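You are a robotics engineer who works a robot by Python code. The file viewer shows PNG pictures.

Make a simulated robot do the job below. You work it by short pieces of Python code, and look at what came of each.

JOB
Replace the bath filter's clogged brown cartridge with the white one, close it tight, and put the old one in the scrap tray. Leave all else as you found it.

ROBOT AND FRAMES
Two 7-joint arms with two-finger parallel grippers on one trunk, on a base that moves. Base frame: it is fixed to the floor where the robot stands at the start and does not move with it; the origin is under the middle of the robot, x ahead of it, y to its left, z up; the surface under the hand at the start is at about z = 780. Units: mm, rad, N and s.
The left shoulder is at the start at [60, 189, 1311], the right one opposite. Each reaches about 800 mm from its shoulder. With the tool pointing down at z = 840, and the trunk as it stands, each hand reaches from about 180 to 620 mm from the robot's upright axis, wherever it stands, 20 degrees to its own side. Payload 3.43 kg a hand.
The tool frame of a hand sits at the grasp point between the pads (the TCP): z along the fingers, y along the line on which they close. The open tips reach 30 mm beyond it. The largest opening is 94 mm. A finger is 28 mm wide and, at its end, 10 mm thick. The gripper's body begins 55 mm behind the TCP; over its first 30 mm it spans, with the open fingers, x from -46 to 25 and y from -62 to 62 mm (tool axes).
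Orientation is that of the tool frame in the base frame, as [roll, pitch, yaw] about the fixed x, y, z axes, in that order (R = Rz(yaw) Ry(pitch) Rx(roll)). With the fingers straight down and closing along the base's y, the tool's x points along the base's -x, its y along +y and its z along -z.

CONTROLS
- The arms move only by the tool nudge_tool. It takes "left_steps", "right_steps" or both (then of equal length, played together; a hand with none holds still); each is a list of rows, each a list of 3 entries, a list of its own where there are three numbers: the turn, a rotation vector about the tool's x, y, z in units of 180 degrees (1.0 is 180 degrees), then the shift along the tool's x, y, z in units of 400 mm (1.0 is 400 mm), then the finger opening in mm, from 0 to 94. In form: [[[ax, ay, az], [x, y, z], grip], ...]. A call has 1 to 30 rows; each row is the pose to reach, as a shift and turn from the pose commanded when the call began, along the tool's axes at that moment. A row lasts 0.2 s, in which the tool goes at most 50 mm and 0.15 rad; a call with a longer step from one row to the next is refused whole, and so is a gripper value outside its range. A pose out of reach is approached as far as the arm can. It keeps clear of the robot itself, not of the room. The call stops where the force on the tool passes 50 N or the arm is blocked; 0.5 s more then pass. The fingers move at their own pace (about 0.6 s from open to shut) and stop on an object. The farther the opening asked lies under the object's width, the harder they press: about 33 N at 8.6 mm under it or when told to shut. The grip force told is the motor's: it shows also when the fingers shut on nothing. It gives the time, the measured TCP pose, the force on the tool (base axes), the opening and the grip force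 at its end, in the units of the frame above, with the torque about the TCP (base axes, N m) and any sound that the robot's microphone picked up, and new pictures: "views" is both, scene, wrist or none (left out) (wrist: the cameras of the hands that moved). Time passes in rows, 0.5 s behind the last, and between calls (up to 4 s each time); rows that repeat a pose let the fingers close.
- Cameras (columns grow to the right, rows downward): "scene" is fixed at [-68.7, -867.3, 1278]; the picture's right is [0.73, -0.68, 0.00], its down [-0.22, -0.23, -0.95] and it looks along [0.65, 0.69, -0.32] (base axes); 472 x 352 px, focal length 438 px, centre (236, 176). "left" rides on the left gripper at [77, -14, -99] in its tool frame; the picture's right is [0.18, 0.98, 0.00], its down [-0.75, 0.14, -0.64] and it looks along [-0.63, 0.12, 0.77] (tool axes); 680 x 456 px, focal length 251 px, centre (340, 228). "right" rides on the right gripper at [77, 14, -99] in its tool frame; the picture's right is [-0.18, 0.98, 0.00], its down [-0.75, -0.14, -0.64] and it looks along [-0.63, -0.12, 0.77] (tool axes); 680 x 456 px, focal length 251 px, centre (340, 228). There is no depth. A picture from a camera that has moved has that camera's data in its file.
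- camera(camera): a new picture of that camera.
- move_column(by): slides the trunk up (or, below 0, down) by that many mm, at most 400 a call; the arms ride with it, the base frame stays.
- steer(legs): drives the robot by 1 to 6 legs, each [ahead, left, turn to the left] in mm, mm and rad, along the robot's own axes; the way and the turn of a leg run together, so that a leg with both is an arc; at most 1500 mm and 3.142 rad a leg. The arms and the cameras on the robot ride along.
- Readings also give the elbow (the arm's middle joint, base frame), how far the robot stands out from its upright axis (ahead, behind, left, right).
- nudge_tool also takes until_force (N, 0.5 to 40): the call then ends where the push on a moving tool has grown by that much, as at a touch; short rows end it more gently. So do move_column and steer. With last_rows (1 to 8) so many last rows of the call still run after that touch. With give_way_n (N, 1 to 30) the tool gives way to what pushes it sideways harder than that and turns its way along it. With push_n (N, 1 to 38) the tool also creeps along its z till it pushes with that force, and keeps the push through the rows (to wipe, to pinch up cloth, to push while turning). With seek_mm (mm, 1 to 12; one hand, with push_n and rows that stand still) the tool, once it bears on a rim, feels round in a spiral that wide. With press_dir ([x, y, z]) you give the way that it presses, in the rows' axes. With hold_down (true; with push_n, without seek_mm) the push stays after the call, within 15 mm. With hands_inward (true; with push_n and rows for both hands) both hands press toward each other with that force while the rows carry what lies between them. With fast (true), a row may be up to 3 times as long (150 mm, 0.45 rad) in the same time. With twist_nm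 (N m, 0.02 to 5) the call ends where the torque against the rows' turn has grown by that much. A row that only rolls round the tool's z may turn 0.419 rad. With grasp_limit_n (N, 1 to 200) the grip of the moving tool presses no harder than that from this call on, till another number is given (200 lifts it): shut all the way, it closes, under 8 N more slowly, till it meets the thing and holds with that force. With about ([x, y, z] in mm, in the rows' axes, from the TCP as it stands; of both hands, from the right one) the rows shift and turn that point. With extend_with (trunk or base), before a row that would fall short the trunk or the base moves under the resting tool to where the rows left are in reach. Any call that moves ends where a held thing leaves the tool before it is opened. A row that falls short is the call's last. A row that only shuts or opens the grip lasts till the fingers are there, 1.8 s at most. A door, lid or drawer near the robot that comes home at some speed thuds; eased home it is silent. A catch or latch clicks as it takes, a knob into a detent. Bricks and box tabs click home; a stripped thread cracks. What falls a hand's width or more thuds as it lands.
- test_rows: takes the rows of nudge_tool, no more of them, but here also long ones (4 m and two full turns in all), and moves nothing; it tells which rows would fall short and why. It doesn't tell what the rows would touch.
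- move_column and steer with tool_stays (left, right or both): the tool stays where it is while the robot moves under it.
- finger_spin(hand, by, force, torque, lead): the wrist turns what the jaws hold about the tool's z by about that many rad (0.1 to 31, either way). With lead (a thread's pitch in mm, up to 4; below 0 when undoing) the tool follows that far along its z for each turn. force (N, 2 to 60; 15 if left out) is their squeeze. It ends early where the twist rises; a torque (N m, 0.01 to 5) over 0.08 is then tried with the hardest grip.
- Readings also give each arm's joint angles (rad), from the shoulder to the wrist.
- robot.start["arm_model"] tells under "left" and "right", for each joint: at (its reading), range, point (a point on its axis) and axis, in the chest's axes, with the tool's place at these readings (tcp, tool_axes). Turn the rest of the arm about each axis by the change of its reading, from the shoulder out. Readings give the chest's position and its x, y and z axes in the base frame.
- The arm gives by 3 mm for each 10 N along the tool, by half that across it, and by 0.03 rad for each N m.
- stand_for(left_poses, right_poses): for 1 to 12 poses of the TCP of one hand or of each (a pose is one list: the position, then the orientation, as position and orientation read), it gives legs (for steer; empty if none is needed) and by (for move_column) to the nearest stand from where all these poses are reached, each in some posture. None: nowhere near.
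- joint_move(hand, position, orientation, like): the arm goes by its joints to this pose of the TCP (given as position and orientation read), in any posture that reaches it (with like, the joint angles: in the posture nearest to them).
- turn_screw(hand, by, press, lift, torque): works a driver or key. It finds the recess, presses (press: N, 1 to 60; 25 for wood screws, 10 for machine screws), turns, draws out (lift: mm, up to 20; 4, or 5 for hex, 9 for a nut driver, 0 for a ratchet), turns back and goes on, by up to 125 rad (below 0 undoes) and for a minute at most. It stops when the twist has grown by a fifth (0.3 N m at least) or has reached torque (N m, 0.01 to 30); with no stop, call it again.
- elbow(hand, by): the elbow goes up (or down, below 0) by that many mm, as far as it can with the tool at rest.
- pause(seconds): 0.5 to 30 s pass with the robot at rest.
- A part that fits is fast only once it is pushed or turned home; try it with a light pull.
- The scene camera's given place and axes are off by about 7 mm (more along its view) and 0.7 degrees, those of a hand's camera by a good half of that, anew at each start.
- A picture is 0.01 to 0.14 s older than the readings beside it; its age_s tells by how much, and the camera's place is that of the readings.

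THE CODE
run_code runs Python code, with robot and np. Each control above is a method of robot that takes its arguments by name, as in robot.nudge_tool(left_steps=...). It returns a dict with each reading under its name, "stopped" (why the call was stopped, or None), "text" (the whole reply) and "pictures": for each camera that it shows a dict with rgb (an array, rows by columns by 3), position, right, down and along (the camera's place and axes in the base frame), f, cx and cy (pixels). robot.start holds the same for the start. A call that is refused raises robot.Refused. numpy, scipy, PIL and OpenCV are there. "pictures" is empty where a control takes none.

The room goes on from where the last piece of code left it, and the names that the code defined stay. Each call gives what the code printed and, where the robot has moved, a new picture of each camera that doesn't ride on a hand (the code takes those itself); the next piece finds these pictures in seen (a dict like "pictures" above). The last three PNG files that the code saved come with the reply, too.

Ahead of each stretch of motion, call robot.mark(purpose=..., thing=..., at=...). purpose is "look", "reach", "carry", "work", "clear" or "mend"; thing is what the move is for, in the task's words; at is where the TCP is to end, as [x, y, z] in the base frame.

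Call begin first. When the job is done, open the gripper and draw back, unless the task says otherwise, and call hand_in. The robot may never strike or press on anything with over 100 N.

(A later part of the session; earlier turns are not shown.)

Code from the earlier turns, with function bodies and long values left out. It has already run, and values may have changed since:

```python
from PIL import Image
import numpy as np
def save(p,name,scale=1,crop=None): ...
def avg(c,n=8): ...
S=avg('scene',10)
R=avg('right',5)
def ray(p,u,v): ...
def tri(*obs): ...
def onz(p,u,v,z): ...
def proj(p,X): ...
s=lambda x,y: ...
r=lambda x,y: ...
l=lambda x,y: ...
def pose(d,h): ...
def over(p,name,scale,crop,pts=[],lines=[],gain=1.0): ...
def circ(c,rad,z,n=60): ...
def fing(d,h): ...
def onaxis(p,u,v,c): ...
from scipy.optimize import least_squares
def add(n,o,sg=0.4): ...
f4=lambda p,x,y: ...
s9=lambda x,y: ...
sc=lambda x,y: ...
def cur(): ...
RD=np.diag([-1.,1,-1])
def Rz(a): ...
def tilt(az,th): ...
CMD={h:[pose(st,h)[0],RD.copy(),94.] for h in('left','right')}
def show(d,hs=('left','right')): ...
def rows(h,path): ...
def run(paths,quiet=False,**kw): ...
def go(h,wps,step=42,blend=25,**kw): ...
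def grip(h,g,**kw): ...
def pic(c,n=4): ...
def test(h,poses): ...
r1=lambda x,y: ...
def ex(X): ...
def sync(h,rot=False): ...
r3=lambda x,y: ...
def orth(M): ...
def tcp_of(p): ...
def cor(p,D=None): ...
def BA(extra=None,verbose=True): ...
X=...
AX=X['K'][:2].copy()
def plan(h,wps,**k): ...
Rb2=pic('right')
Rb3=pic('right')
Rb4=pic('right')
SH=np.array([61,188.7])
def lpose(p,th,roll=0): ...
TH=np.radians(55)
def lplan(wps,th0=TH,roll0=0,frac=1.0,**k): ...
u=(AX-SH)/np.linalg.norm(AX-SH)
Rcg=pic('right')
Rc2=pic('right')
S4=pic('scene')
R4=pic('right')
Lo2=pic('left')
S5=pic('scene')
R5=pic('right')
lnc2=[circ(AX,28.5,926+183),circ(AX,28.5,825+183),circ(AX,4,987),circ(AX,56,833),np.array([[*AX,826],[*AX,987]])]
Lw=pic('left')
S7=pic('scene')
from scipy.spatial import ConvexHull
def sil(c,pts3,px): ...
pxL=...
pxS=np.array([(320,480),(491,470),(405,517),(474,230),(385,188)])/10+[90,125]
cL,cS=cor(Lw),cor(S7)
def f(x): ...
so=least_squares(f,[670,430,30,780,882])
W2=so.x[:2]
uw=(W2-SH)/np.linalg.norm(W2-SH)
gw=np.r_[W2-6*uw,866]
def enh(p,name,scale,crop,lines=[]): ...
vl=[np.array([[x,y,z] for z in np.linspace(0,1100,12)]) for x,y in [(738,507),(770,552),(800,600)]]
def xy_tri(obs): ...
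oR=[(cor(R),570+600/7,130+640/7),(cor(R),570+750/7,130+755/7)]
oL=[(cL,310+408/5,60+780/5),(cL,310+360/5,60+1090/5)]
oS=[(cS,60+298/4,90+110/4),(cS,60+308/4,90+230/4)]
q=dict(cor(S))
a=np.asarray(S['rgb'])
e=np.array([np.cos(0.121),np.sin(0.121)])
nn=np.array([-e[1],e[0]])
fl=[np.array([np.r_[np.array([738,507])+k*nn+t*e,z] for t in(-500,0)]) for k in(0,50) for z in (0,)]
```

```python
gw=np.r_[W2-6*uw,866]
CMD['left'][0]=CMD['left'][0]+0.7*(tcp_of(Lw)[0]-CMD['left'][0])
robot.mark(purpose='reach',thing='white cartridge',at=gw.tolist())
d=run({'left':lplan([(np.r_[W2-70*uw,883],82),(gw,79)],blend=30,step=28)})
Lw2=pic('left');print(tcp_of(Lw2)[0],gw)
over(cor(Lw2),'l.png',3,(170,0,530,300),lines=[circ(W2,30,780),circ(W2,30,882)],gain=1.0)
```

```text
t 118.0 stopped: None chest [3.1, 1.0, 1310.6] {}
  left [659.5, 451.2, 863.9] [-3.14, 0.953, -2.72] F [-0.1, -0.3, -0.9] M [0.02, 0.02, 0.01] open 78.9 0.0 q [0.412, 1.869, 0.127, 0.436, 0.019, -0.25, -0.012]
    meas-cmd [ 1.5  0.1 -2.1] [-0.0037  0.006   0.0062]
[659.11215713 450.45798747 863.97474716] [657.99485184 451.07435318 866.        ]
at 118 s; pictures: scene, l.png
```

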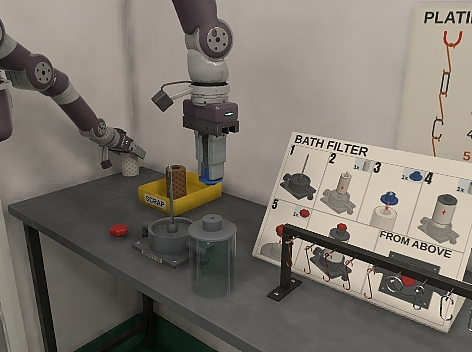

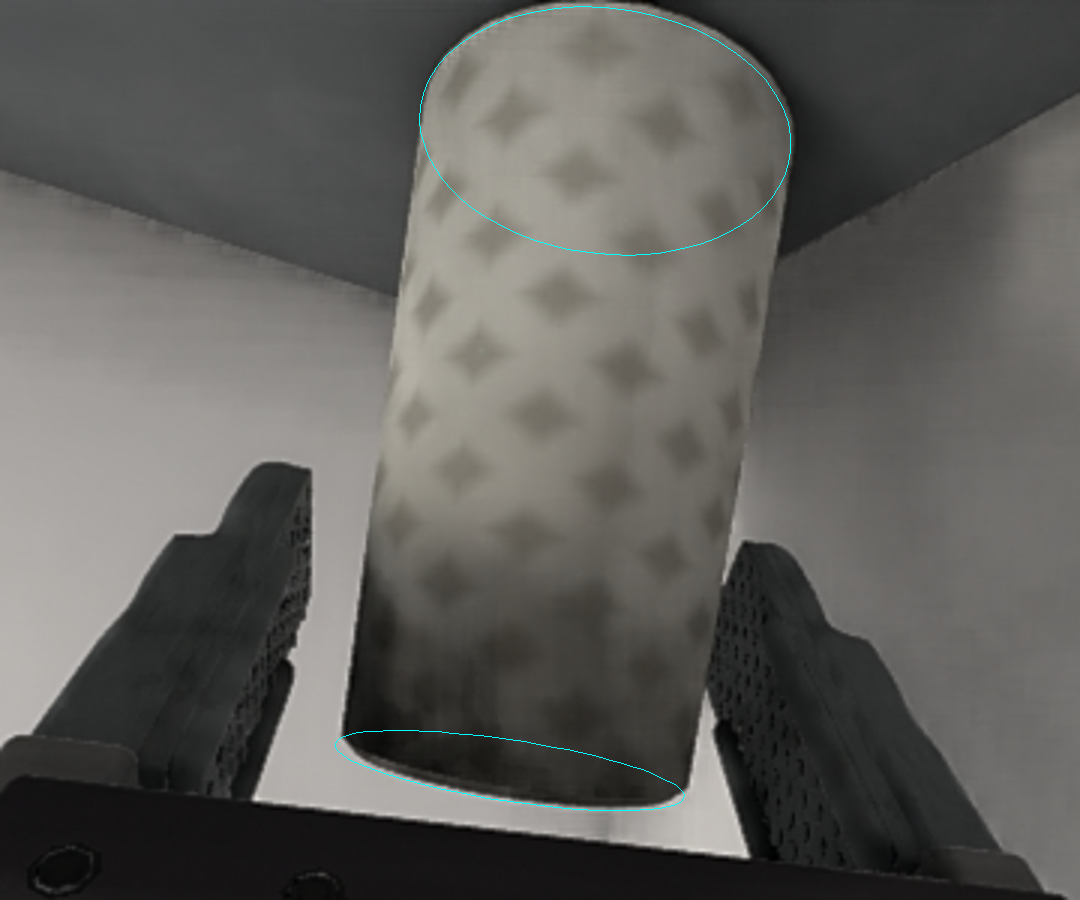

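```python
d=grip('left',0);WG=d
Lwg=pic('left')
assert 55<d['left_opening']<65
robot.mark(purpose='carry',thing='white cartridge',at=[454,-85,908])
d=run({'left':lplan([(np.r_[W2-20*uw,930],0),([540,230,1090],0),([470,-10,1096],0),([454,-85.5,1090],0)],blend=40,step=42)})
Lw3=pic('left');R8=pic('right');S8=pic('scene');print(tcp_of(Lw3)[0])
over(cor(Lw3),'l.png',2,None,lines=lnc2,gain=1.0)
over(cor(R8),'r.png',4,(480,80,680,320),lines=lnc2[1:4],gain=1.5)
over(cor(S8),'s.png',5,(90,70,240,280),lines=lnc2[:2],gain=1.4)
```

```text
t 120.0 stopped: None chest [3.4, 1.1, 1310.6] {}
  left [659.2, 450.5, 864.5] [3.139, 0.956, -2.731] F [-0.2, 0.1, -0.2] M [0.0, -0.01, 0.02] open 60.1 22.9 q [0.412, 1.859, 0.14, 0.442, -0.002, -0.258, 0.0]
    meas-cmd [ 1.2 -0.6 -1.5] [-0.0002  0.0042 -0.0014]
t 124.7 stopped: None chest [2.7, -0.3, 1312.3] {}
  left [453.6, -85.5, 1090.2] [3.138, 0.956, 2.529] F [-0.9, -0.5, -0.8] M [-0.01, -0.02, 0.01] open 60.3 22.8 q [-0.611, 0.412, 0.871, 1.672, 0.002, -0.771, -0.003]
    meas-cmd [-0.4  0.   0.2] [ 0.0039  0.002  -0.0005]
[ 453.45356498  -85.82461065 1090.24539125]
at 125 s; pictures: scene, l.png, r.png, s.png
```

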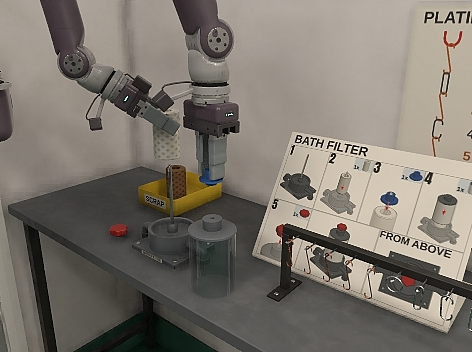

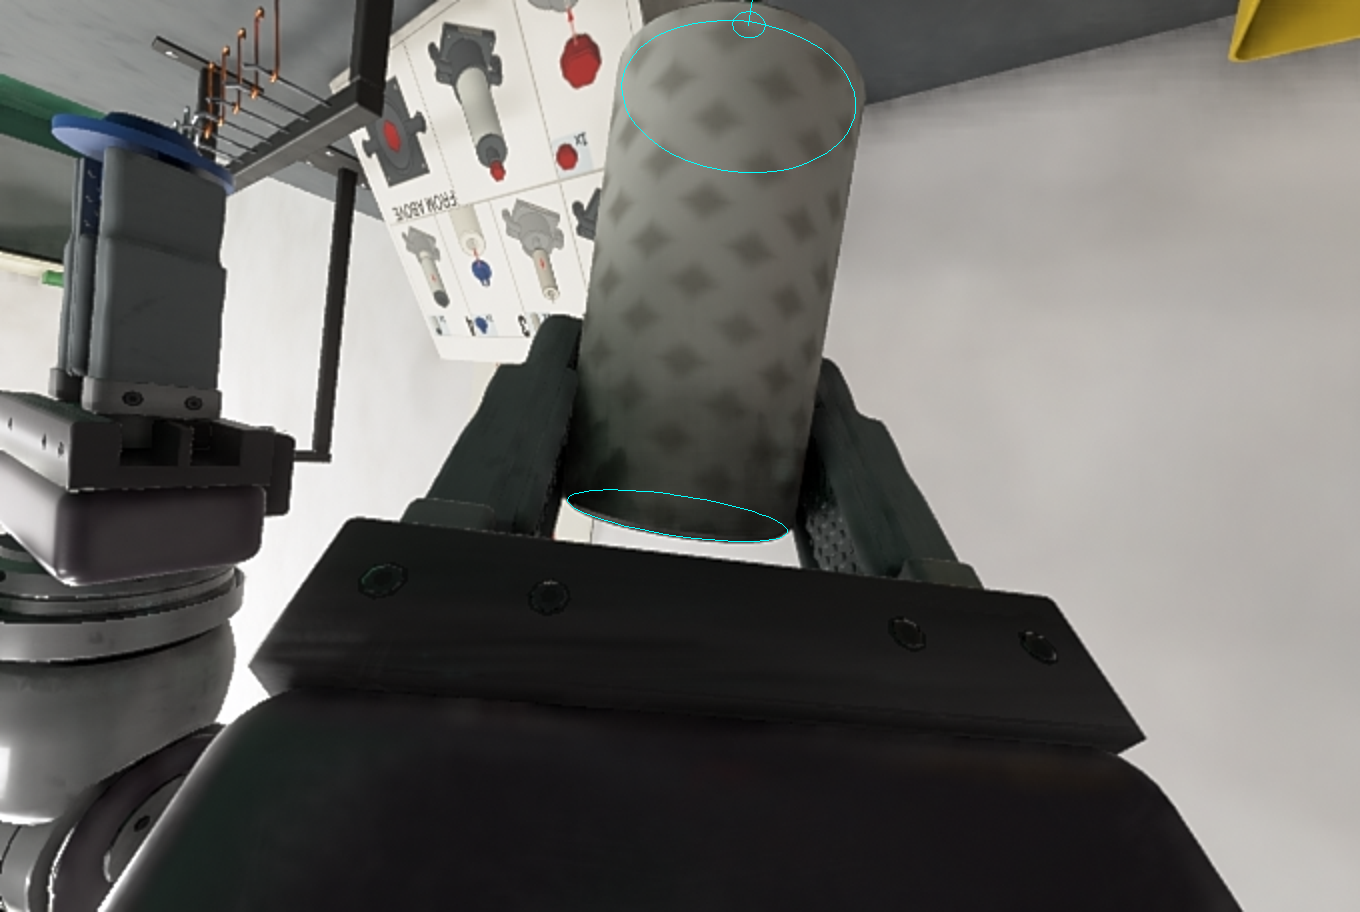

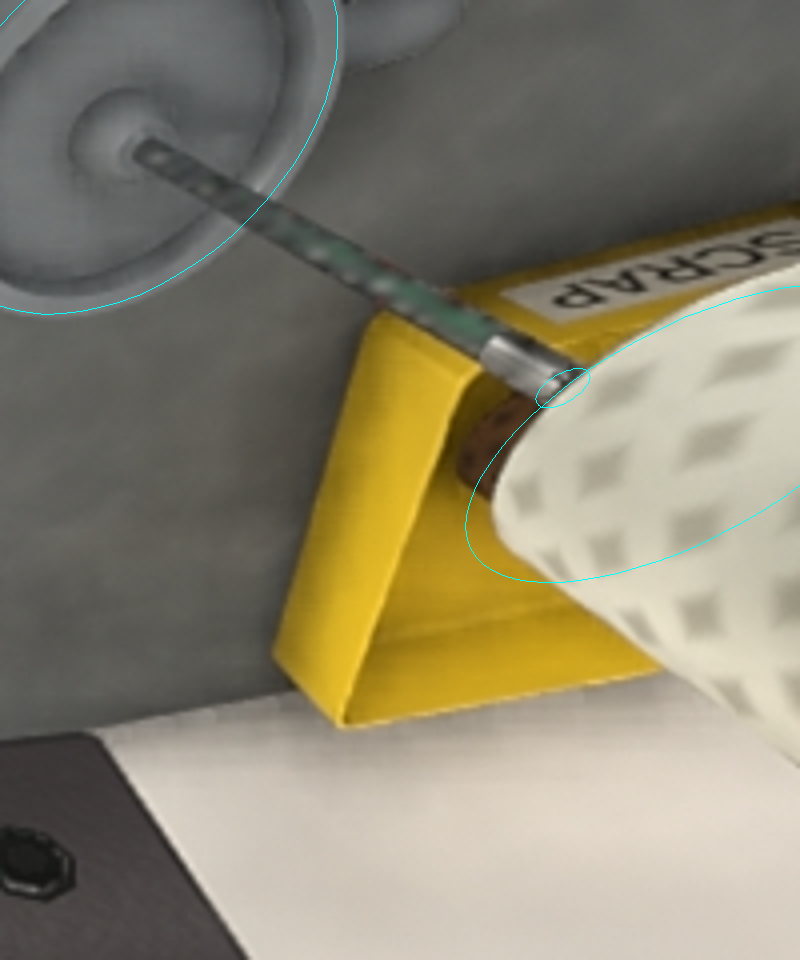

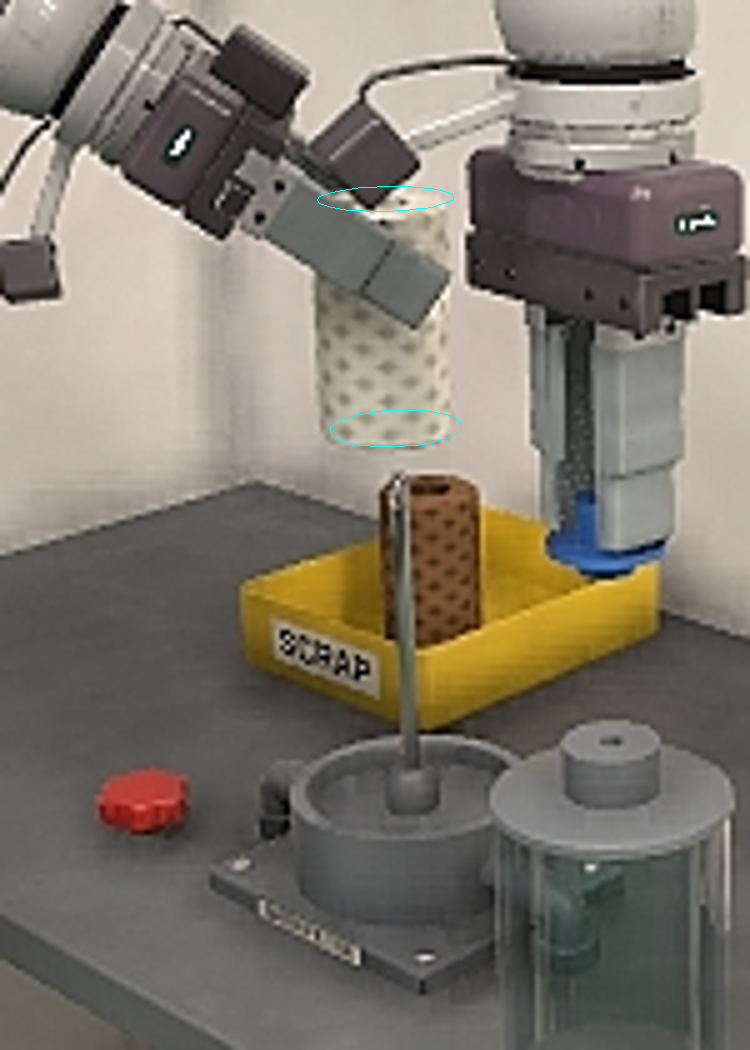

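```python
from scipy.ndimage import map_coordinates
def cyl(x): return np.r_[circ(x[:2],x[5],x[4]),circ(x[2:4],x[5],x[4]+x[6])]
def refine(c,P3,px,rng=2.0):
    h=ConvexHull(proj(c,P3));out=[];a=np.asarray(c['rgb'],float)
    for q in px:
        k=(q@h.equations[:,:2].T+h.equations[:,2]).argmax();n=h.equations[k,:2];tg=np.array([-n[1],n[0]])
        ts=np.arange(-rng,rng+.01,0.1)
        prof=np.mean([np.stack([map_coordinates(a[...,ch],[q[1]+ts*n[1]+o*tg[1]-.5,q[0]+ts*n[0]+o*tg[0]-.5],order=3,mode='nearest') for ch in range(3)],1) for o in(-1,0,1)],0)
        g=np.linalg.norm(np.gradient(prof,axis=0),axis=1);out.append(q+n*ts[g.argmax()])
    return np.array(out)
def fitcyl(obs,x0):
    obs=[(c,refine(c,cyl(x0),px,1.5)) for c,px in obs]
    so=least_squares(lambda x:np.r_[np.concatenate([sil(c,cyl(x),px) for c,px in obs]),(x[5]-30)/.5,(x[6]-102)/1],x0,loss='soft_l1',f_scale=0.5)
    print('bottom-axis',(so.x[:2]-AX).round(1),'top-axis',(so.x[2:4]-AX).round(1),so.x[4:].round(1),'rms',np.sqrt(np.mean(so.fun**2)).round(2));return so.x
x0=np.r_[AX,AX,1006,30,102]
xo=fitcyl([(cor(Lo2),np.array([(612,100),(597,230),(588,300),(848,140),(826,290),(680,13),(790,19),(700,524),(620,511)])/2),
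 (cor(R5),np.array([(798,765),(825,688),(940,596),(1050,540),(850,840),(950,918)])/4+[400,20]),
 (cor(S5),np.array([(324,340),(326,410),(459,340),(461,410),(453,215),(395,450)])/5+[90,70])],x0)
xw=fitcyl([(cor(Lw3),np.array([(613,100),(597,230),(587,300),(858,140),(833,290),(680,9),(810,22),(700,540),(620,525)])/2),
 (cor(R8),np.array([(493,505),(520,430),(650,330),(760,278),(560,590),(700,693)])/4+[480,80]),
 (cor(S8),np.array([(317,340),(320,410),(452,340),(454,410),(449,215),(390,451)])/5+[90,70])],x0)
```

```text
bottom-axis [-2.1  0.2] top-axis [-0.8 -0.4] [1008.4   29.1  100. ] rms 0.7
bottom-axis [-4.   2.4] top-axis [-4.4  1.8] [1008.6   28.9   99.6] rms 0.76
at 125 s; pictures: none, as the robot has not moved
```

```python
p0,R0,_=CMD['left']
p1=p0+[3.5,-2.5,0]
d=run({'left':[(p1+[0,0,-z],R0,0) for z in (6,18,38,65,98,128,148,157)]})
Lw4=pic('left');R9=pic('right');S9=pic('scene');print(tcp_of(Lw4)[0])
x0=np.r_[AX,AX,1008.5-157,29,100]
ln9=[circ(AX,29,x0[4]),circ(AX,29,x0[4]+100),circ(AX,13,x0[4]+100),circ(AX,4,987),circ(AX,12,824)]
over(cor(Lw4),'l.png',3,(170,0,530,300),lines=ln9,gain=1.0)
over(cor(R9),'r.png',5,(450,40,680,240),lines=ln9,gain=1.2)
over(cor(S9),'s.png',10,(135,155,210,245),lines=ln9,gain=1.2)
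```

```text
t 126.6 stopped: None chest [3.0, -0.5, 1312.3] {}
  left [454.8, -88.1, 931.4] [3.138, 0.956, 2.529] F [0.3, -0.2, -1.0] M [0.03, -0.03, -0.03] open 60.3 21.8 q [-0.613, 0.97, 0.901, 1.244, 0.003, -0.934, -0.003]
    meas-cmd [-2.7 -0.1 -1.6] [ 0.0039  0.002  -0.0005]
[455.29132812 -88.20190058 932.39434905]
at 127 s; pictures: scene, l.png, r.png, s.png
```

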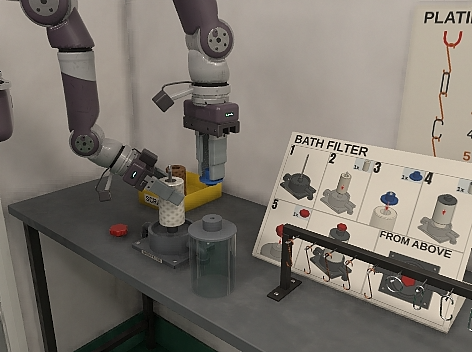

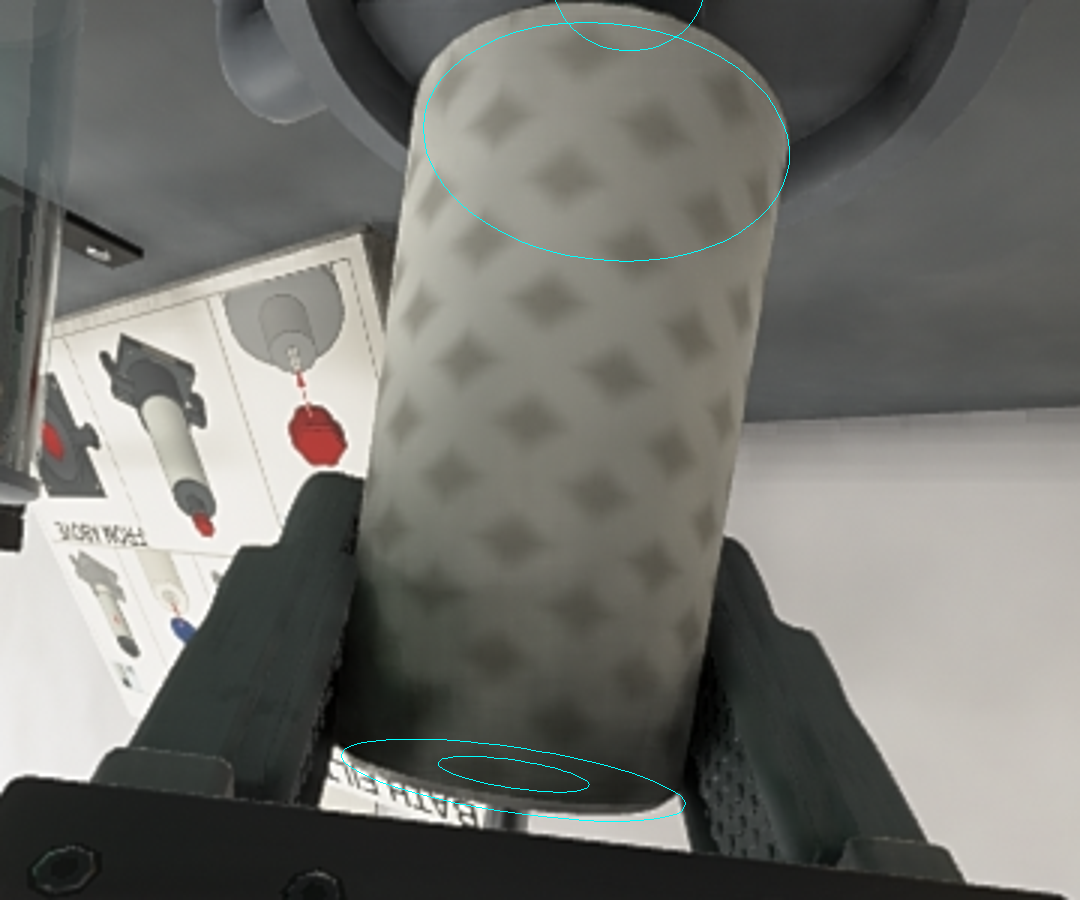

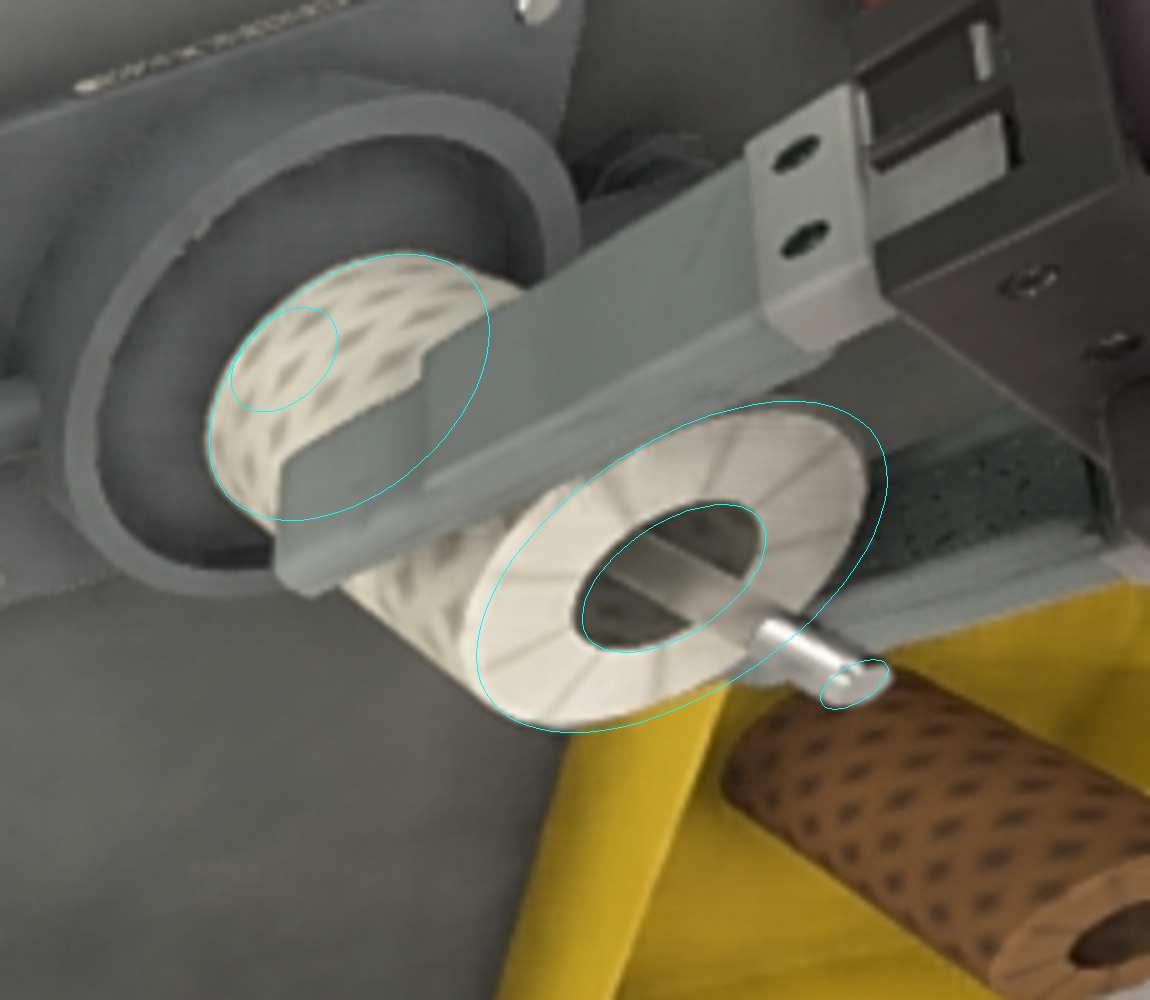

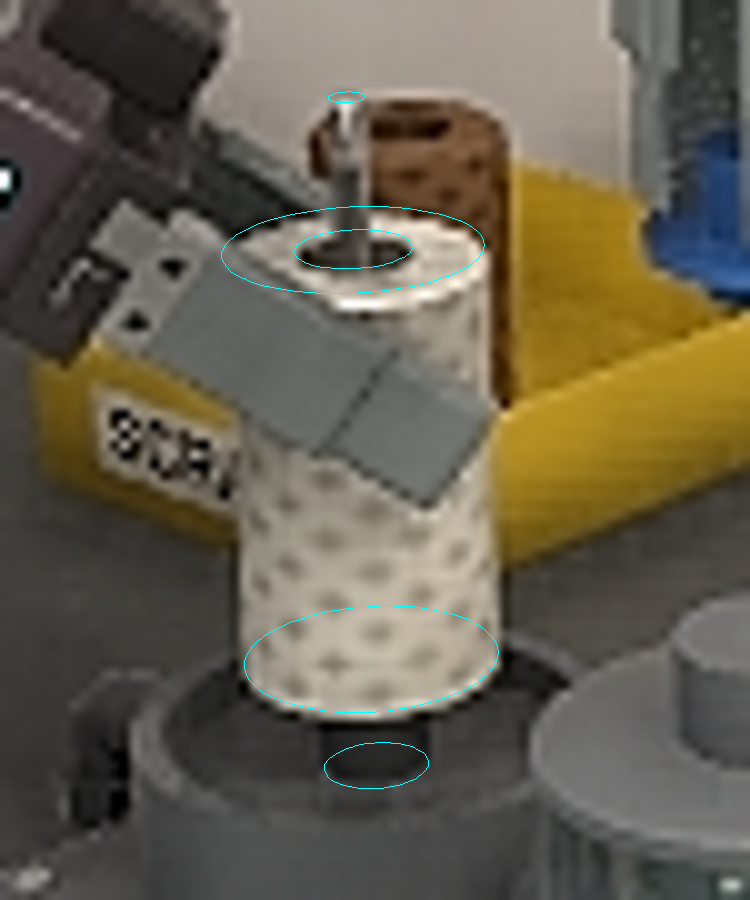

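```python
p0,R0,_=CMD['left']
d=run({'left':[(p0+[0.9,0.3,-z],R0,0) for z in (4,8,12,16,20,22,24,26,28,30,32)]},until_force=7)
Lw5=pic('left');R9=pic('right');S9=pic('scene');print(tcp_of(Lw5)[0])
ln9=[circ(AX,28.5,825),circ(AX,28.5,926),circ(AX,13,926),circ(AX,4,987)]
a=over(cor(R9),None,4,(470,40,650,200),lines=ln9,gain=1.2);b=over(cor(R4),None,4,(470,40,650,200),lines=ln9,gain=1.2)
def side(ims,name):
    o=Image.new('RGB',(sum(i.width for i in ims),max(i.height for i in ims)));x=0
    for i in ims: o.paste(i,(x,0));x+=i.width
    o.save(name)
side([a,b],'r.png')
side([over(cor(p),None,9,(135,155,210,245),lines=ln9,gain=1.2) for p in (S9,S4)],'s.png')
```

```text
t 129.0 stopped: stopped in row 10 (left hand): the force on the tool changed by as much as was asked; the commanded pose now lies on the row's line, as far along as the tool got chest [2.7, -0.4, 1312.2] {}
  left [457.8, -87.9, 908.8] [3.138, 0.957, 2.528] F [-0.6, 0.6, -0.1] M [0.02, -0.01, -0.01] open 60.3 22.9 q [-0.607, 1.066, 0.881, 1.169, -0.002, -0.934, -0.002]
    meas-cmd [-0.6 -0.2  7.8] [ 0.0034  0.0012 -0.0015]
[457.86210604 -88.34727134 909.03603843]
at 129 s; pictures: scene, r.png, s.png
```

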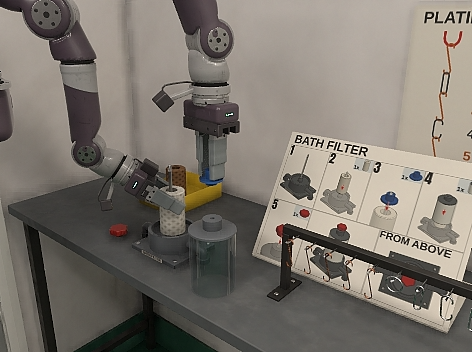

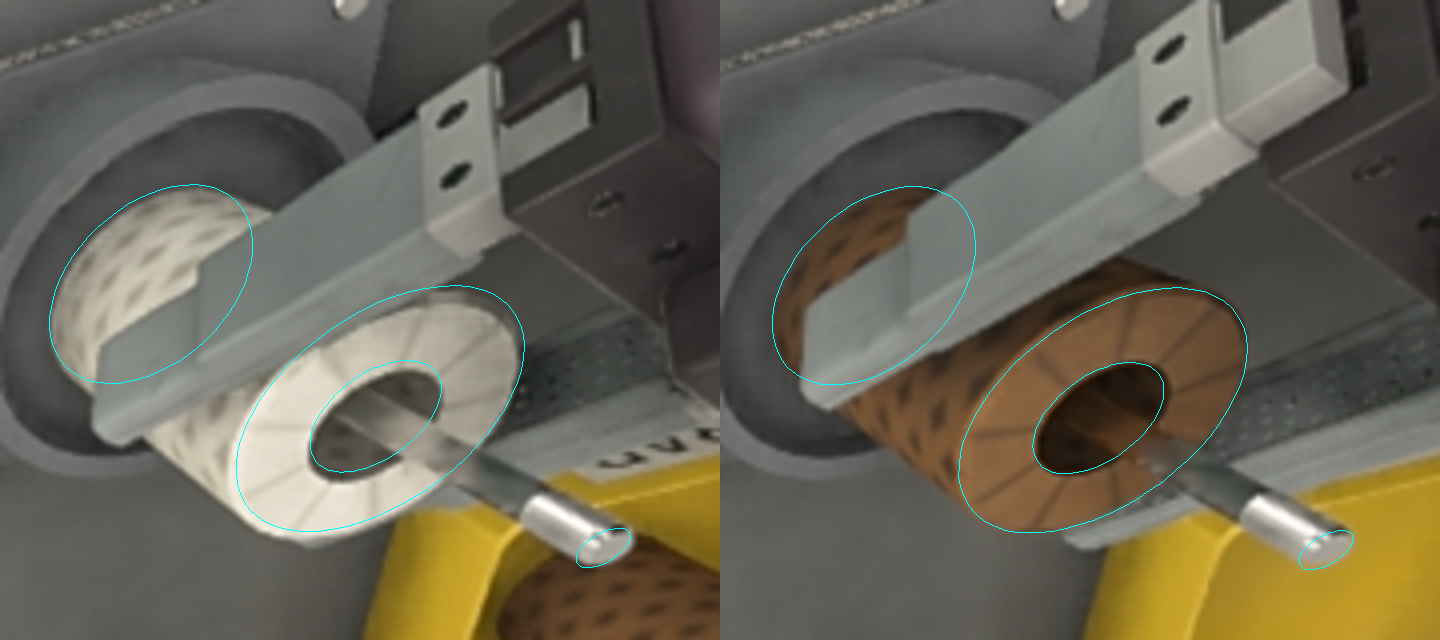

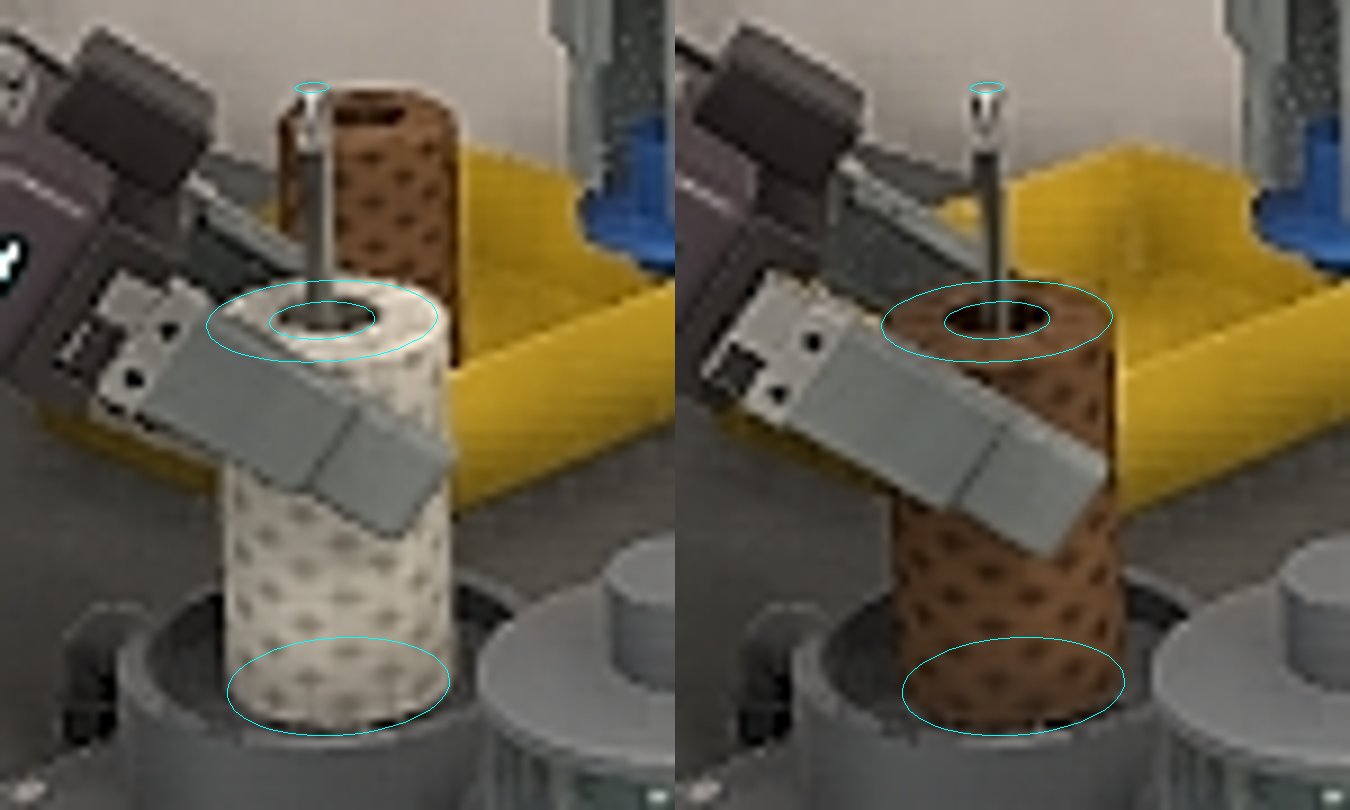

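```python
p0,R0,_=CMD['left']
robot.mark(purpose='clear',thing='white cartridge',at=[390,255,1080])
d=run({'left':[(p0,R0,68),(p0,R0,88)]},quiet=True)
pl=plan('left',[(np.r_[AX-95*u,965],R0,88),([390,255,1080],R0,88)],blend=30,n=12)
print(robot.test_rows(left_steps=rows('left',pl))['text'])
d=run({'left':pl})
R10=pic('right');S10=pic('scene')
robot.mark(purpose='carry',thing='blue cap',at=[458,-88.2,963.4])
d=go('right',[([458,-95,1052],RD,0),([458,-88.6,1040],RD,0)],blend=10,step=36)
Rc3=pic('right');Sc3=pic('scene',8);Lc3=pic('left',8);print(tcp_of(Rc3)[0])
side([over(cor(p),None,4,(470,40,650,200),lines=ln9,gain=1.2) for p in(R10,R4)],'r0.png')
side([over(cor(p),None,4,(250,50,430,230),lines=ln9,pts=[X[k] for k in 'ABCD'],gain=1.2) for p in(Rc3,Rc2)],'r.png')
axl=[np.array([[*AX,z] for z in(930,1060)])]
uu=proj(cor(Lc3),[*AX,990]);print(uu);u0,v0=uu.astype(int)
side([over(cor(Sc3),None,14,(150,135,190,190),lines=axl,gain=1.3),over(cor(Lc3),None,11,(u0-35,v0-35,u0+35,v0+35),lines=axl,gain=1.1)],'s.png')
```

```text
every row is in reach
t 133.4 stopped: None chest [2.1, 1.1, 1311.0] {}
  left [391.0, 253.4, 1080.4] [3.139, 0.956, 2.53] F [-0.1, 0.1, 0.1] M [-0.02, -0.01, -0.01] open 88.2 0.0 q [0.693, 0.398, 0.876, 1.894, -1.285, -0.963, -0.033]
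    meas-cmd [ 1.  -1.6  0.4] [ 0.0035  0.0024 -0.0003]
t 135.9 stopped: None chest [1.1, 1.1, 1311.3] {}
  right [457.9, -88.1, 1040.5] [-3.14, 0.001, 3.139] F [0.1, 0.2, -0.4] M [0.0, -0.01, -0.02] open 20.7 32.8 q [-0.246, 0.607, 0.579, 1.47, -0.003, 0.482, 0.253]
    meas-cmd [-0.1  0.5  0.5] [-0.0016 -0.001  -0.0026]
[ 457.37906734  -88.2871873  1040.89988254]
[155.24107639 119.86390529]
at 136 s; pictures: scene, r0.png, r.png, s.png
```

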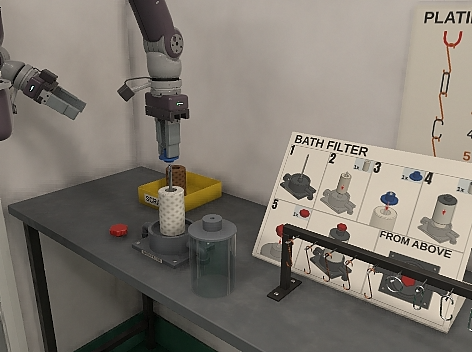

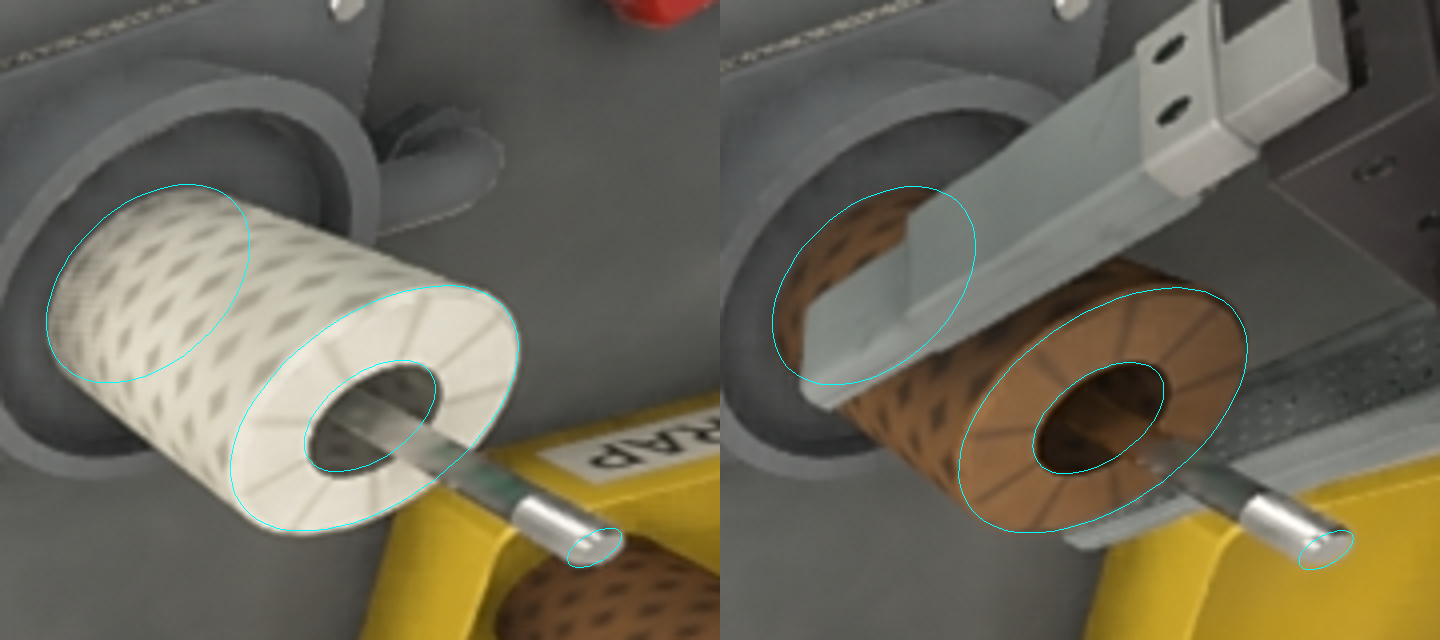

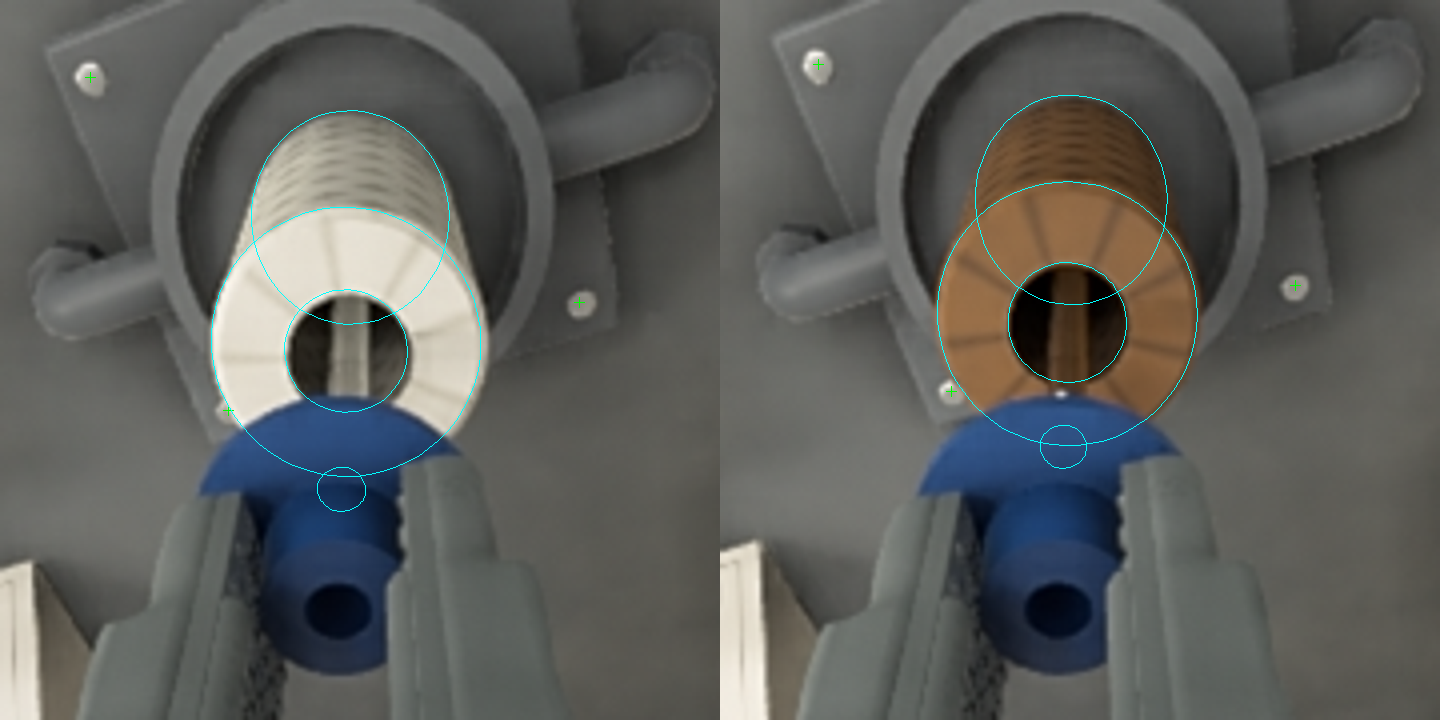

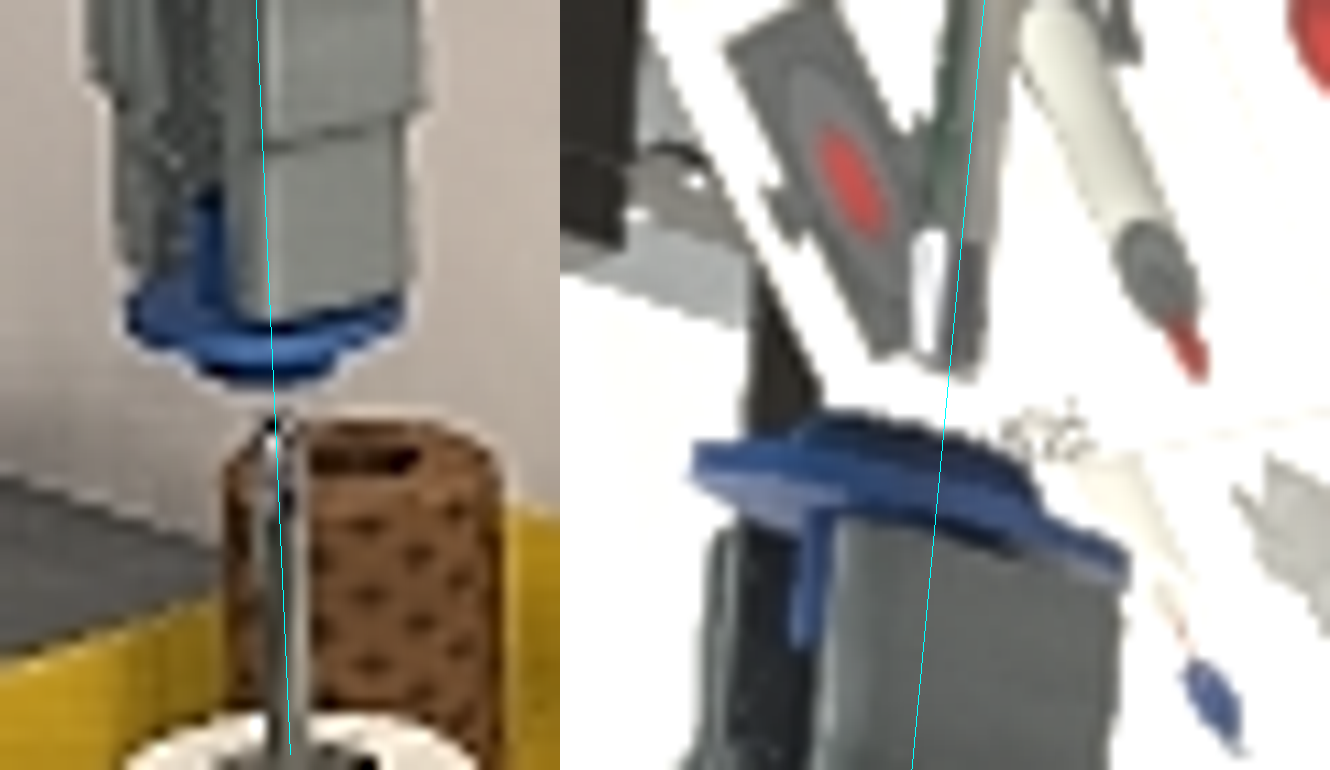

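```python
p0,R0,_=CMD['right']
p1=p0+[1.3,0.2,0]
d=run({'right':[(p1+[0,0,-z],R0,0) for z in (3,6,9,11,13,15,18,22,27,35,45,55,62,66,69,72,74,76,78,80,82)]},until_force=6)
Rc4=pic('right');Sc4=pic('scene',8);Lc4=pic('left',8);print(tcp_of(Rc4)[0])
side([over(cor(p),None,4,(250,60,430,280),gain=1.2) for p in(Rc4,Rcg)],'r.png')
side([over(cor(Sc4),None,12,(150,150,195,210),gain=1.3),over(cor(Lc4),None,8,(u0-45,v0-75,u0+55,v0+15),gain=1.0)],'s.png')
```

```text
t 141.2 stopped: stopped in row 21 (right hand): the force on the tool changed by as much as was asked; the commanded pose now lies on the row's line, as far along as the tool got chest [1.3, 1.5, 1311.2] {}
  right [459.2, -88.9, 963.4] [-3.14, 0.001, 3.139] F [-0.8, 1.5, -0.3] M [0.03, -0.02, -0.01] open 20.7 32.6 q [-0.244, 0.815, 0.611, 1.342, -0.002, 0.372, 0.25]
    meas-cmd [-0.1 -0.5  5.4] [-0.0016 -0.001  -0.0026]
[459.54683615 -88.58257402 963.53905917]
at 141 s; pictures: scene, r.png, s.png
```

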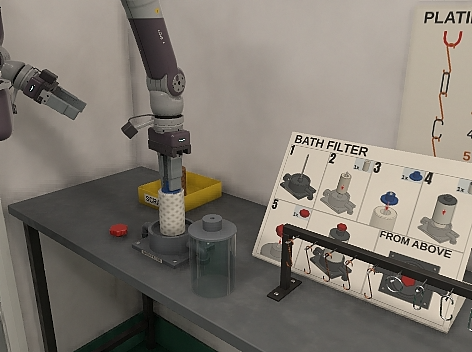

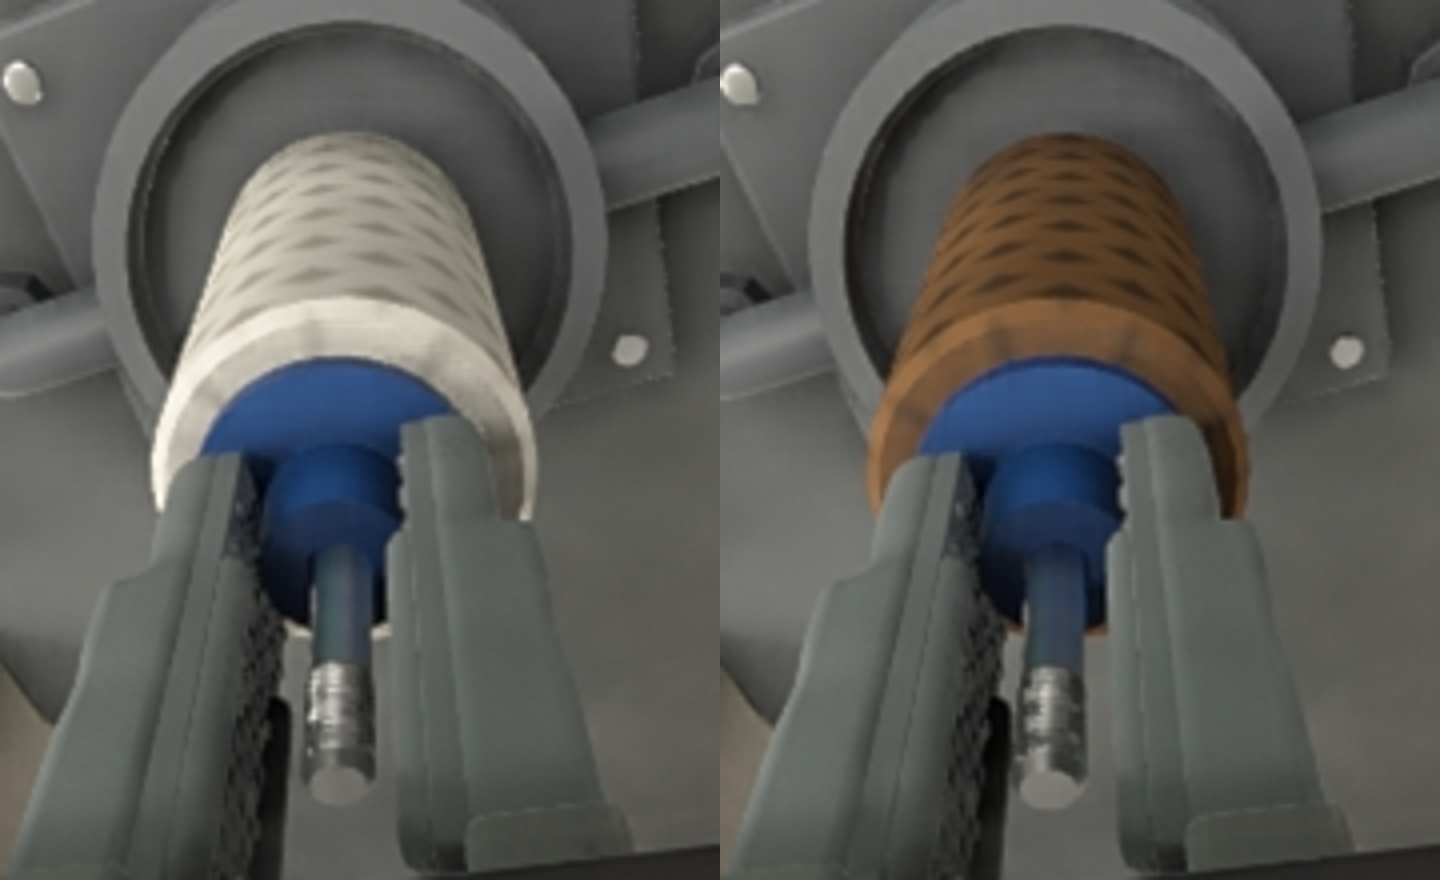

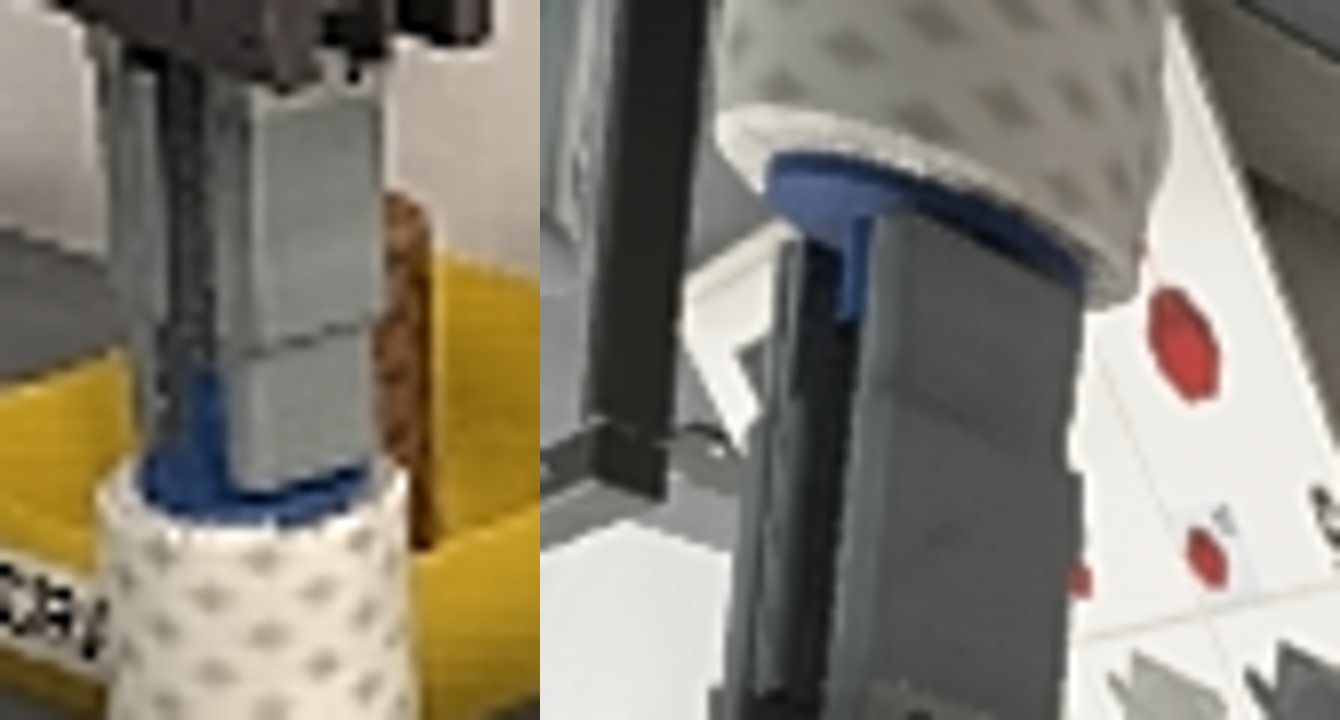

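```python
CMD['right'][0]=np.array([459.2,-88.5,963.4])
p0,R0,_=CMD['right']
robot.mark(purpose='clear',thing='blue cap',at=[459,-88.5,1040])
d=run({'right':[(p0,R0,44)]},quiet=True)
robot.mark(purpose='reach',thing='bowl of the bath filter',at=[426,-272,944.5])
d=go('right',[([459.2,-88.5,1045],RD,56),([448,-160,1042],RD,60),([426.2,-272,1000],RD,60),([426.2,-272,944.5],RD,58)],blend=20)
Rb5=pic('right');print(tcp_of(Rb5)[0],tcp_of(Rb4)[0])
side([over(cor(p),None,4,(250,60,430,280),gain=1.4) for p in(Rb5,Rb4)],'r.png')
def hole(p,box=(318,192,352,222)):
    a=np.asarray(p['rgb']).mean(2)[box[1]:box[3],box[0]:box[2]];t=(a.min()+np.median(a))/2;w=np.clip(t-a,0,None)>0
    yy,xx=np.nonzero(w);return np.array([xx.mean()+box[0]+.5,yy.mean()+box[1]+.5]).round(2),w.sum()
for p in (Rb2,Rb3,Rb4,Rb5): print(hole(p))
S11=pic('scene');over(cor(S11),'s.png',6,(100,140,250,280),gain=1.3)
```

```text
t 144.2 stopped: None chest [2.0, 0.3, 1310.8] {}
  right [425.6, -271.8, 945.8] [-3.14, 0.001, 3.139] F [0.6, 0.0, 0.9] M [0.01, -0.01, 0.01] open 57.6 0.1 q [0.225, 0.78, 0.695, 1.422, -0.005, 0.243, -0.216]
    meas-cmd [-0.6  0.2  1.3] [-0.0016 -0.001  -0.0026]
[ 425.66936389 -272.60041938  945.28692226] [ 426.11959126 -272.62208635  942.57831442]
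(array([334.25, 206.56]), np.int64(171))
(array([333.63, 206.08]), np.int64(151))
(array([334.99, 205.64]), np.int64(173))
(array([334.69, 204.81]), np.int64(166))
at 144 s; pictures: scene, r.png, s.png
```

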